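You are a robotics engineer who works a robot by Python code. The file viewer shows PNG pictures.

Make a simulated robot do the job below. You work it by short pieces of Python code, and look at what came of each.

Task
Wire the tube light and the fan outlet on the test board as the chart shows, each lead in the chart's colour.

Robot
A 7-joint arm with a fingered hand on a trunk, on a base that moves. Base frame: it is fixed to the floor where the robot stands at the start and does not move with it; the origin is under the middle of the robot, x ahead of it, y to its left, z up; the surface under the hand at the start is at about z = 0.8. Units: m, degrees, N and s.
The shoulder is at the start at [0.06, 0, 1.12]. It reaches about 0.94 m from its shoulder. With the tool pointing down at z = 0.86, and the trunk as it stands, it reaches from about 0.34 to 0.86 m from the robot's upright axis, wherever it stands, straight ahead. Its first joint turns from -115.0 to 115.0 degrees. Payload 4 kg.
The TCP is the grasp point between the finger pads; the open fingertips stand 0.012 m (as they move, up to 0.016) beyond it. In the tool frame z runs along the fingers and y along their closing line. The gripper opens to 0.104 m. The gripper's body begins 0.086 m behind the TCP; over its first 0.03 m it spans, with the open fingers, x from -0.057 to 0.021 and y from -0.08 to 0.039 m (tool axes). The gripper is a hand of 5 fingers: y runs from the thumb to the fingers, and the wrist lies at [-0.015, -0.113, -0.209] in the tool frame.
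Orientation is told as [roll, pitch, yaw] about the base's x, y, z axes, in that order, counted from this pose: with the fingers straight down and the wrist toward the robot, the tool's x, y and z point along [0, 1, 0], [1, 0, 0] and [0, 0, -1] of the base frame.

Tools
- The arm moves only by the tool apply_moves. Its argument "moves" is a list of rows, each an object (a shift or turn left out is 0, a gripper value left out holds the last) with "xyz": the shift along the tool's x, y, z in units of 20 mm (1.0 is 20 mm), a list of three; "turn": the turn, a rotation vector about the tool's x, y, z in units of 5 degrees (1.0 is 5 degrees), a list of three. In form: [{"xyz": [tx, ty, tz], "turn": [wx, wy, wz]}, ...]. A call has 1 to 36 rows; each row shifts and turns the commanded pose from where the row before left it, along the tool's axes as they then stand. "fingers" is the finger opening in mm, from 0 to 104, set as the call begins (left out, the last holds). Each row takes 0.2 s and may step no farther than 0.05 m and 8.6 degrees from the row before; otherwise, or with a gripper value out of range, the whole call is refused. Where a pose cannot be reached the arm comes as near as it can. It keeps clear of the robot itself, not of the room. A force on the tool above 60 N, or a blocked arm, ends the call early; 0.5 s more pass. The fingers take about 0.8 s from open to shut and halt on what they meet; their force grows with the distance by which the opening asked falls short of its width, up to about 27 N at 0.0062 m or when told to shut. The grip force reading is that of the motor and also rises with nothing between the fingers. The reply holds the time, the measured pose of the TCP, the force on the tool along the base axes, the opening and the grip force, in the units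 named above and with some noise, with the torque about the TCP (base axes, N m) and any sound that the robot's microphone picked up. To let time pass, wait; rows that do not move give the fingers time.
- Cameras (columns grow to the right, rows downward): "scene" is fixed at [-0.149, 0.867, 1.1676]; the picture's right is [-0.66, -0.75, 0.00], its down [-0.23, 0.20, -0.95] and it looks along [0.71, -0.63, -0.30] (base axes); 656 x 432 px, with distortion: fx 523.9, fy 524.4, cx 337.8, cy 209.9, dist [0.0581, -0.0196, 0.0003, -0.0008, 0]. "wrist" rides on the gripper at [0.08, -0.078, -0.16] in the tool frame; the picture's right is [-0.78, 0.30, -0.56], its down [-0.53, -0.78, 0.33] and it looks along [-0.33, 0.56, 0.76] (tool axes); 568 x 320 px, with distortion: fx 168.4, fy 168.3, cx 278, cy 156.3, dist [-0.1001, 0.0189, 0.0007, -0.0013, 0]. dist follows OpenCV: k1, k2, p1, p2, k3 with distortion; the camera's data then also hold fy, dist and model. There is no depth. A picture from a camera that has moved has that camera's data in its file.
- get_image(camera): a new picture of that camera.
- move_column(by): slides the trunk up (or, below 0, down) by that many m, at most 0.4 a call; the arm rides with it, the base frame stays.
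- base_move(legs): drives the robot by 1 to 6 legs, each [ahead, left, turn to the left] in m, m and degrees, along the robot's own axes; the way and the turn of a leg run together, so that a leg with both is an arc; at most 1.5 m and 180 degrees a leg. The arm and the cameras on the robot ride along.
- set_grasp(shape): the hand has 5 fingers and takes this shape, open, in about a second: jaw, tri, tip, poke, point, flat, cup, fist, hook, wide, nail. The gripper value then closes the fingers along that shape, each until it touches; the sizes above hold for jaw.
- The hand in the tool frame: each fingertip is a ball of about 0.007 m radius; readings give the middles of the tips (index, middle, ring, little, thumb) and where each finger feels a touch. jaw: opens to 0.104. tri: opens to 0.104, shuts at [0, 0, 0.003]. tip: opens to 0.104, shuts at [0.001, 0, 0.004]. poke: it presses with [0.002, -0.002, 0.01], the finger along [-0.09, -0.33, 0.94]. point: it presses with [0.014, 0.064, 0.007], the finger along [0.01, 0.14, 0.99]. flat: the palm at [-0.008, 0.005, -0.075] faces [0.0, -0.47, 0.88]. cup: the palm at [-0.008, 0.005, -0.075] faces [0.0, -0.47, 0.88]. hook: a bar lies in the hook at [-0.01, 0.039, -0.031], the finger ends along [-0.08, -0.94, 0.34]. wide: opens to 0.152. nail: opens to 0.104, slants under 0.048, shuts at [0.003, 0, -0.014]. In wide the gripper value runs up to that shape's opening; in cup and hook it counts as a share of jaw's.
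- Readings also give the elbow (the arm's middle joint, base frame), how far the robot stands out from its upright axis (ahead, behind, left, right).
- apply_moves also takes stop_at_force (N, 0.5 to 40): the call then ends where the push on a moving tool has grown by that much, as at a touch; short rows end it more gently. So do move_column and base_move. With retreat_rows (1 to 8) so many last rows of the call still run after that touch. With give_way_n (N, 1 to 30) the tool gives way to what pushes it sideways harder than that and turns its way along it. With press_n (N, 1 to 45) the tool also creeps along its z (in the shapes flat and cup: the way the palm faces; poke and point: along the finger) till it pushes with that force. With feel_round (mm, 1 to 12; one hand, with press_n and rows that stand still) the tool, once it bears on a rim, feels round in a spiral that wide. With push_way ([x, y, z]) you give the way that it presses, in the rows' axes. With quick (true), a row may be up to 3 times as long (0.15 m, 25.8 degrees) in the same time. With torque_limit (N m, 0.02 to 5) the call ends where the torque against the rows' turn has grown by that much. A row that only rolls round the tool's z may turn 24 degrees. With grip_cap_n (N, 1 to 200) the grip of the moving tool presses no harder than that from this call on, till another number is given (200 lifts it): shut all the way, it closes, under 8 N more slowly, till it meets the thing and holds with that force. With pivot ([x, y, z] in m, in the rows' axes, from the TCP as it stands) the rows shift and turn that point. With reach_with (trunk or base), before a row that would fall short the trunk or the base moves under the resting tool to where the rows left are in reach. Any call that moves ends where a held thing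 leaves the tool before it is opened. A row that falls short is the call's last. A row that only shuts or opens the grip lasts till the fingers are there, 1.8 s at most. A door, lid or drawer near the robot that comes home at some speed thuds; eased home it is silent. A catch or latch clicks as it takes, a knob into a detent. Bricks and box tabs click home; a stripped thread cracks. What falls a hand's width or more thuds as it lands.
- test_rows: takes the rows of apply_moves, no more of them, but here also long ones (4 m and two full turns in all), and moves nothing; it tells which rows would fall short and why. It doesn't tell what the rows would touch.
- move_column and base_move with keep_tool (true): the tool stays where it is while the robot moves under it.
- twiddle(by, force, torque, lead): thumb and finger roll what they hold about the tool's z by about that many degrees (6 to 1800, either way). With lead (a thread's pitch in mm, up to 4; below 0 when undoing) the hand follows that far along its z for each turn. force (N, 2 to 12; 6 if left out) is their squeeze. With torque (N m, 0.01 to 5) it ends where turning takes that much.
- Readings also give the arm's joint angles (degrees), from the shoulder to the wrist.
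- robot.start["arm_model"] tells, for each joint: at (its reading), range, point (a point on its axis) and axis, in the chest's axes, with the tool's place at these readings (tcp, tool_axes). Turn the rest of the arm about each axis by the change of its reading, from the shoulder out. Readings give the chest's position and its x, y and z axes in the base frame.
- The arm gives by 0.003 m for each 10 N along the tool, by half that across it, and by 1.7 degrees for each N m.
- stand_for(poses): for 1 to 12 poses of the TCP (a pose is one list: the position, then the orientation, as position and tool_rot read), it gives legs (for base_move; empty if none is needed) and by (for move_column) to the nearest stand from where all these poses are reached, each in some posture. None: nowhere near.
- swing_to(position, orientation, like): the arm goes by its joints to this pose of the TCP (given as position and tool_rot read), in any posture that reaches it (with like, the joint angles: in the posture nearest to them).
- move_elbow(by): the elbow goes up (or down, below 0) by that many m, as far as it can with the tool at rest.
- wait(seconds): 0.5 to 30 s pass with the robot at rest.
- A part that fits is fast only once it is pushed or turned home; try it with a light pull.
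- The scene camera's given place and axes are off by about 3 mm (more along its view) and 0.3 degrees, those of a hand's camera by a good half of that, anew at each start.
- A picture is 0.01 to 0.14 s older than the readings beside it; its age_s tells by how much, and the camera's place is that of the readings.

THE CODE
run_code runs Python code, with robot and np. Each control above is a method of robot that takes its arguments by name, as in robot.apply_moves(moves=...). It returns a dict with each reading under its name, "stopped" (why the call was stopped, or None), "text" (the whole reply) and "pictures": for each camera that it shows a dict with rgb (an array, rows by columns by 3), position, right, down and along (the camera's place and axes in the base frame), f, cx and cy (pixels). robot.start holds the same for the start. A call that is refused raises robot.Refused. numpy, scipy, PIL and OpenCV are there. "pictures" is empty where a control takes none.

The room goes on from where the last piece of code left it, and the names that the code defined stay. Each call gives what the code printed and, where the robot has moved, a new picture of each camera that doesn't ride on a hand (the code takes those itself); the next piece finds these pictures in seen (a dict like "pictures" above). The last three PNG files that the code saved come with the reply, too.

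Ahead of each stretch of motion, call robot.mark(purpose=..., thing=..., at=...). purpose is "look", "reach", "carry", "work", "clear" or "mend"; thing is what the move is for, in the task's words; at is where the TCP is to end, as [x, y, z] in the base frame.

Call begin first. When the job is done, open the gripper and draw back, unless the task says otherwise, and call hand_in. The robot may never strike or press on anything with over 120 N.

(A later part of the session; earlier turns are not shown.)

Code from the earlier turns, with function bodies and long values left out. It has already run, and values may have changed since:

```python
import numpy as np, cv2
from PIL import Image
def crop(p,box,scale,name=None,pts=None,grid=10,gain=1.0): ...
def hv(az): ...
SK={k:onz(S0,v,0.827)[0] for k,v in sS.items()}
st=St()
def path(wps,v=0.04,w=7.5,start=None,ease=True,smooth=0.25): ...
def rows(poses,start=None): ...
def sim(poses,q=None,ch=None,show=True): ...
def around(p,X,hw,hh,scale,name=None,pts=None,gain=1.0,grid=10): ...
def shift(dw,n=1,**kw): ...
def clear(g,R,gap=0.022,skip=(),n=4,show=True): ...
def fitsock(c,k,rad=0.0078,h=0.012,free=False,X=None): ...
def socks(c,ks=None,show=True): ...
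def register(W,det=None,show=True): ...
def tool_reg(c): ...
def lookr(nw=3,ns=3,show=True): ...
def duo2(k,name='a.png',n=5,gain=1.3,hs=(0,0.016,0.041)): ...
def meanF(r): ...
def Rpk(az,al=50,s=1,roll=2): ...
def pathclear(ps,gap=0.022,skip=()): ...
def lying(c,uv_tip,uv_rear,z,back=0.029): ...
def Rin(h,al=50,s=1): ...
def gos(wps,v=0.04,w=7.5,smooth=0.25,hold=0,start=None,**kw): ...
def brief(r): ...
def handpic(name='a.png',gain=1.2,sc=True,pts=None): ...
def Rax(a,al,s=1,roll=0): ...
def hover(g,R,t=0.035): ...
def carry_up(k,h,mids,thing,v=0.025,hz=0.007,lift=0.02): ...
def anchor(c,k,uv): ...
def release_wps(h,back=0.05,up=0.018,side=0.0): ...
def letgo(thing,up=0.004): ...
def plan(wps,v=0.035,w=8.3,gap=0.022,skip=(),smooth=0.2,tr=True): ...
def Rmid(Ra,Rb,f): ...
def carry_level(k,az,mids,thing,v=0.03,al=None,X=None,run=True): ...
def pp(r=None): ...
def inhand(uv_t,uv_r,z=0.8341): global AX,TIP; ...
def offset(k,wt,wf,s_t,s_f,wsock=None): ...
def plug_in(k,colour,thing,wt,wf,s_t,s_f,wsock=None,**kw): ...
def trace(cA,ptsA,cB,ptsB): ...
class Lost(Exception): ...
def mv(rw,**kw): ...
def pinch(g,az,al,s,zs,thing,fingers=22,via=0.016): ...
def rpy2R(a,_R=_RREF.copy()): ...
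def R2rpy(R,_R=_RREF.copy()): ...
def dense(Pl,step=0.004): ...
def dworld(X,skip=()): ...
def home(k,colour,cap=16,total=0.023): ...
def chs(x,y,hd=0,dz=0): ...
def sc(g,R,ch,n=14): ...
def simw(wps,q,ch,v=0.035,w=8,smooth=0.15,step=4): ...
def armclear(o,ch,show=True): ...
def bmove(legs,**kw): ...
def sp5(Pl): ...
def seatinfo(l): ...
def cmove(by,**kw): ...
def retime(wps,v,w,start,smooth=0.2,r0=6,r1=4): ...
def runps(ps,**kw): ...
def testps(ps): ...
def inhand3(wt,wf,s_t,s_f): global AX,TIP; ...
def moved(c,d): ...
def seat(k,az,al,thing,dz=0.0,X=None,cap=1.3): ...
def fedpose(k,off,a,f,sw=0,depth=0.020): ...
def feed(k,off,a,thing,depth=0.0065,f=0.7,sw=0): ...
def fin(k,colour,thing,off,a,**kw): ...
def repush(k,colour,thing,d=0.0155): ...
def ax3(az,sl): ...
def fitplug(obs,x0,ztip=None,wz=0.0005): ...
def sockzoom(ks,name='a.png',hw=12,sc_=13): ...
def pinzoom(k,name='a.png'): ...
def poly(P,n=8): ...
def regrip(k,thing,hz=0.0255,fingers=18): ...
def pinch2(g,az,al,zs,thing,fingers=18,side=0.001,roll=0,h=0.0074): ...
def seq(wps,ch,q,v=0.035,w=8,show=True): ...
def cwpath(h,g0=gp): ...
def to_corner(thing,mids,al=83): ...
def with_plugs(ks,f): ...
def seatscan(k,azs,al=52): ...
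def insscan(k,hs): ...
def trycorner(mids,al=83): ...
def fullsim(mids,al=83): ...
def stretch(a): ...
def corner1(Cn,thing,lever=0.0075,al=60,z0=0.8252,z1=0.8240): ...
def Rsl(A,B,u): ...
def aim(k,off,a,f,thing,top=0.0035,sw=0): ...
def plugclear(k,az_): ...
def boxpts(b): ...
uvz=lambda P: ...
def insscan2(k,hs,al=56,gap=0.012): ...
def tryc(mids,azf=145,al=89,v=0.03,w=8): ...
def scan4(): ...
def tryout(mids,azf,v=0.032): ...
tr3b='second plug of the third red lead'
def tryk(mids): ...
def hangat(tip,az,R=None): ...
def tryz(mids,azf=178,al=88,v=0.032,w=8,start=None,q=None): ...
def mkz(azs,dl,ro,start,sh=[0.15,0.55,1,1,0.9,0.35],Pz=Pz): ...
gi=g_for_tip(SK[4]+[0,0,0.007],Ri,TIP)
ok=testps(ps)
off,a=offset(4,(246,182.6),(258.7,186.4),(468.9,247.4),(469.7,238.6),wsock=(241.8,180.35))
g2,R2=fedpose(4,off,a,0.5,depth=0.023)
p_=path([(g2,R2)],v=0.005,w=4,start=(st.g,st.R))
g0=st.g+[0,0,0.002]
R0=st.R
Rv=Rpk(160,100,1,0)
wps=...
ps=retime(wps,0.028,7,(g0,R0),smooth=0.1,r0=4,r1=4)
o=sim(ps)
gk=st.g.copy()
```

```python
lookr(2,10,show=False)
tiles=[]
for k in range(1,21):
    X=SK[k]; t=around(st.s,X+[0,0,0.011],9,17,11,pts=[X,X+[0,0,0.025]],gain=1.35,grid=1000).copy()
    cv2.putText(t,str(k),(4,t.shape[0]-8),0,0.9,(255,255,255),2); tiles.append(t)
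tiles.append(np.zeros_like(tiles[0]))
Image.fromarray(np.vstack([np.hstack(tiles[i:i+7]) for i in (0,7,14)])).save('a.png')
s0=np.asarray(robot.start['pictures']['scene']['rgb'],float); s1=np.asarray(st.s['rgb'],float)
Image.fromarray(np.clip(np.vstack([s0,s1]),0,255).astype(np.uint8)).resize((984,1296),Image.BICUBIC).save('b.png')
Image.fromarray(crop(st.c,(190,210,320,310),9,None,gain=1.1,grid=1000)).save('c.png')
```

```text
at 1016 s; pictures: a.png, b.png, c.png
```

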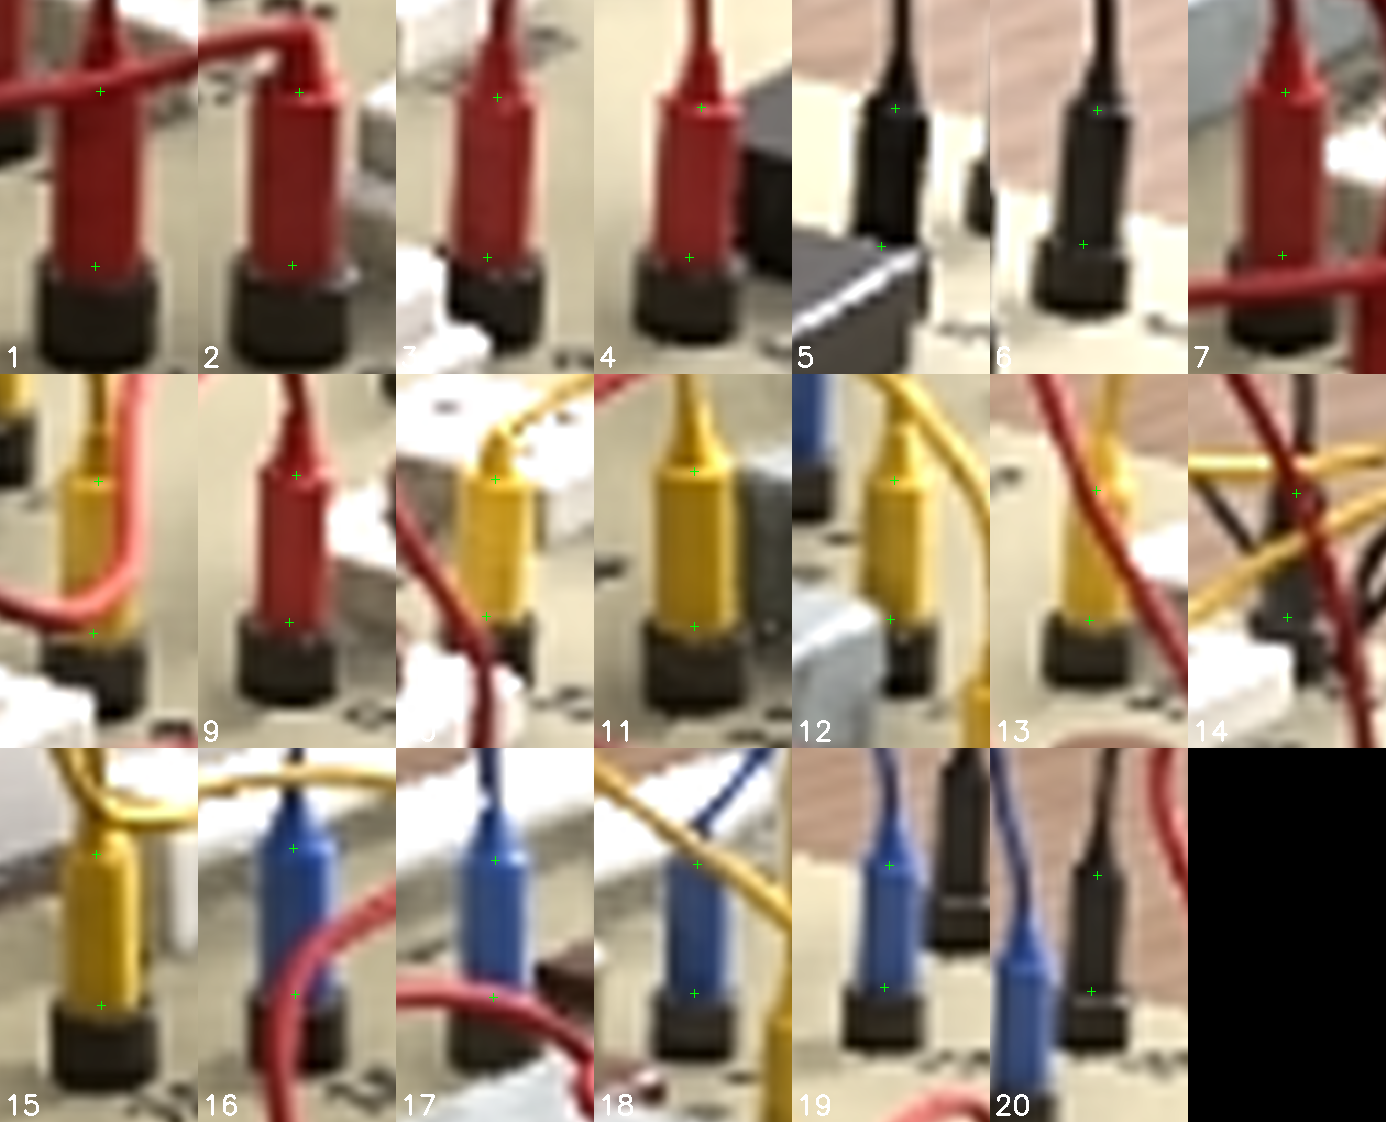

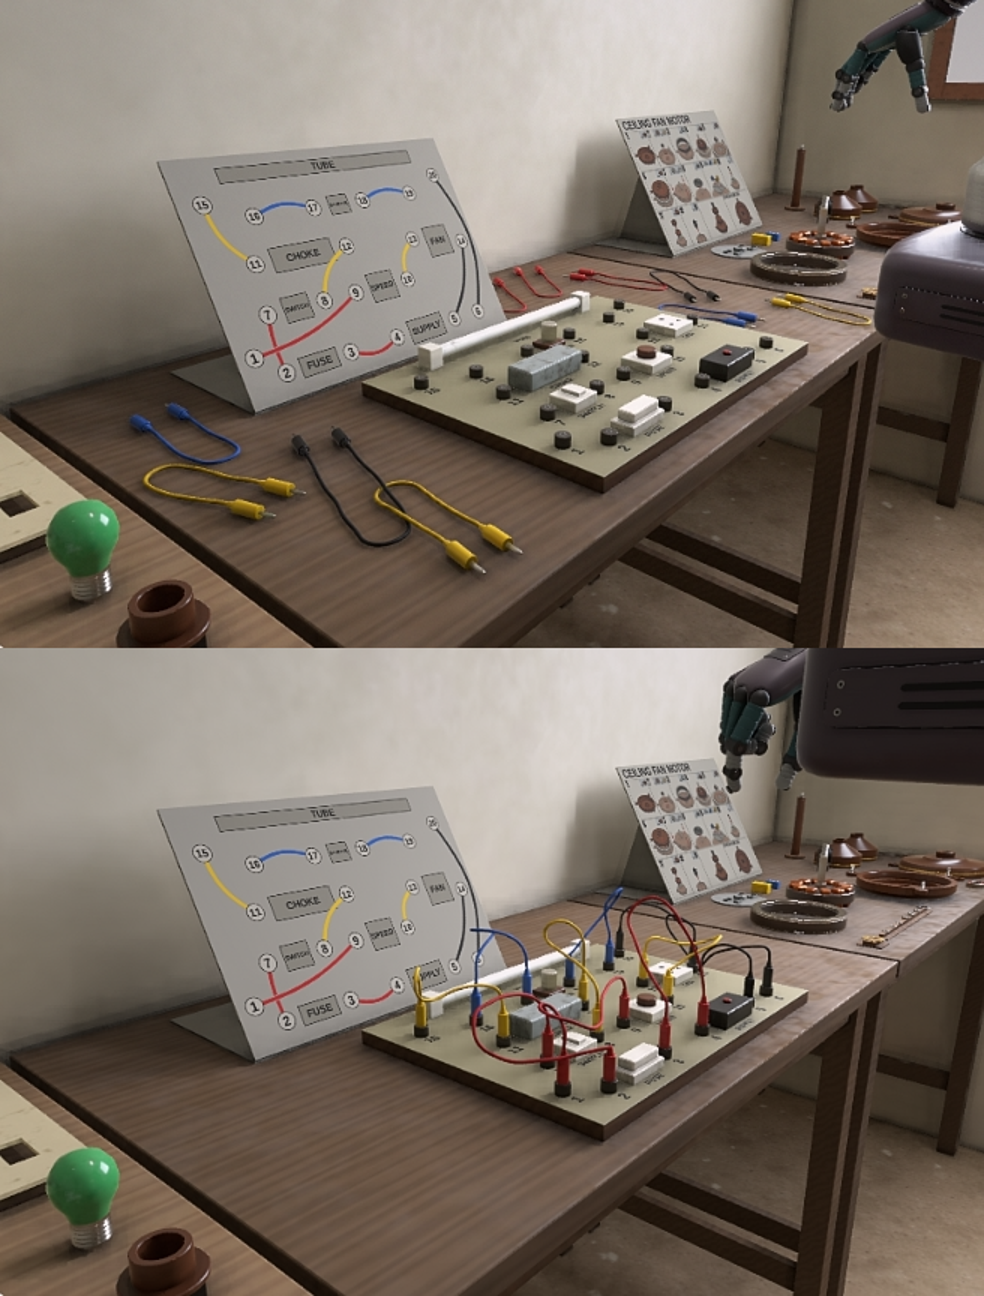

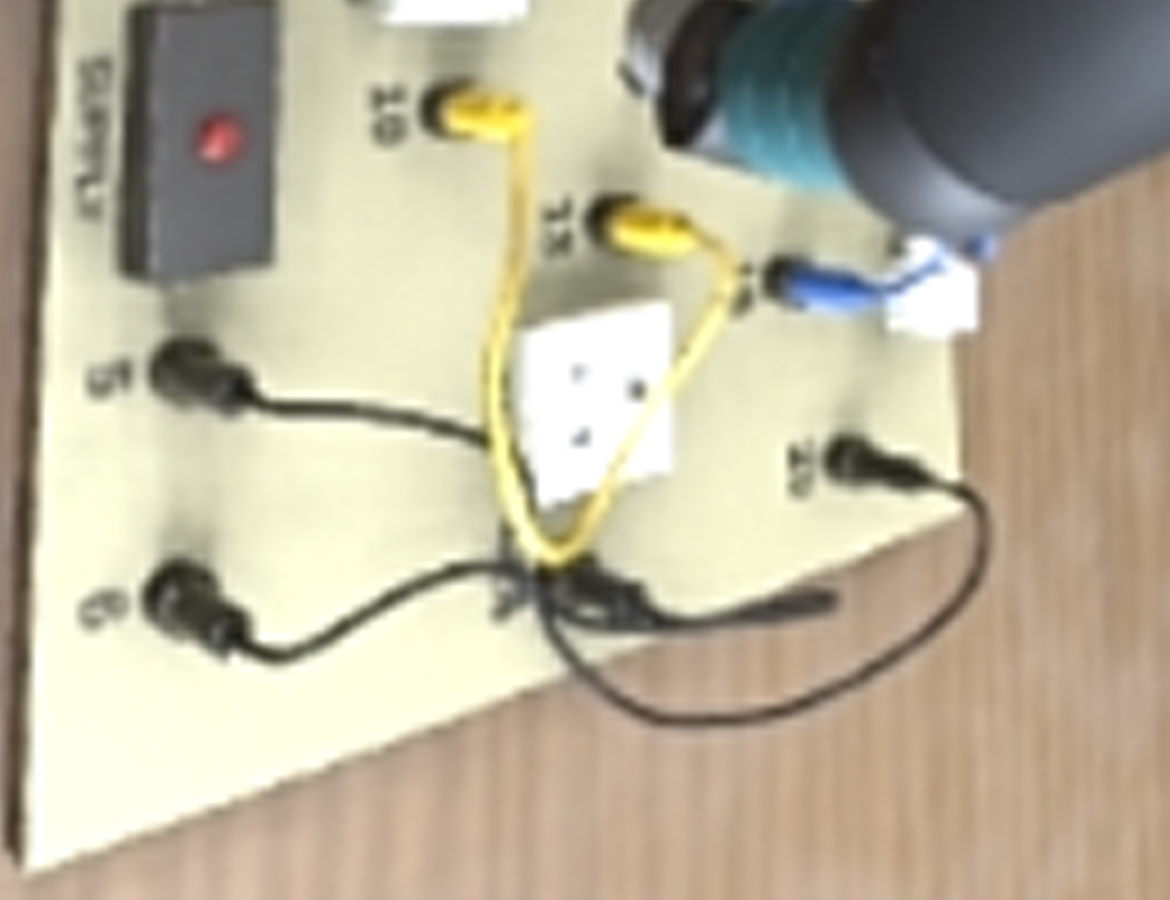

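Request:
hand_in()

```text
Handed in.
```

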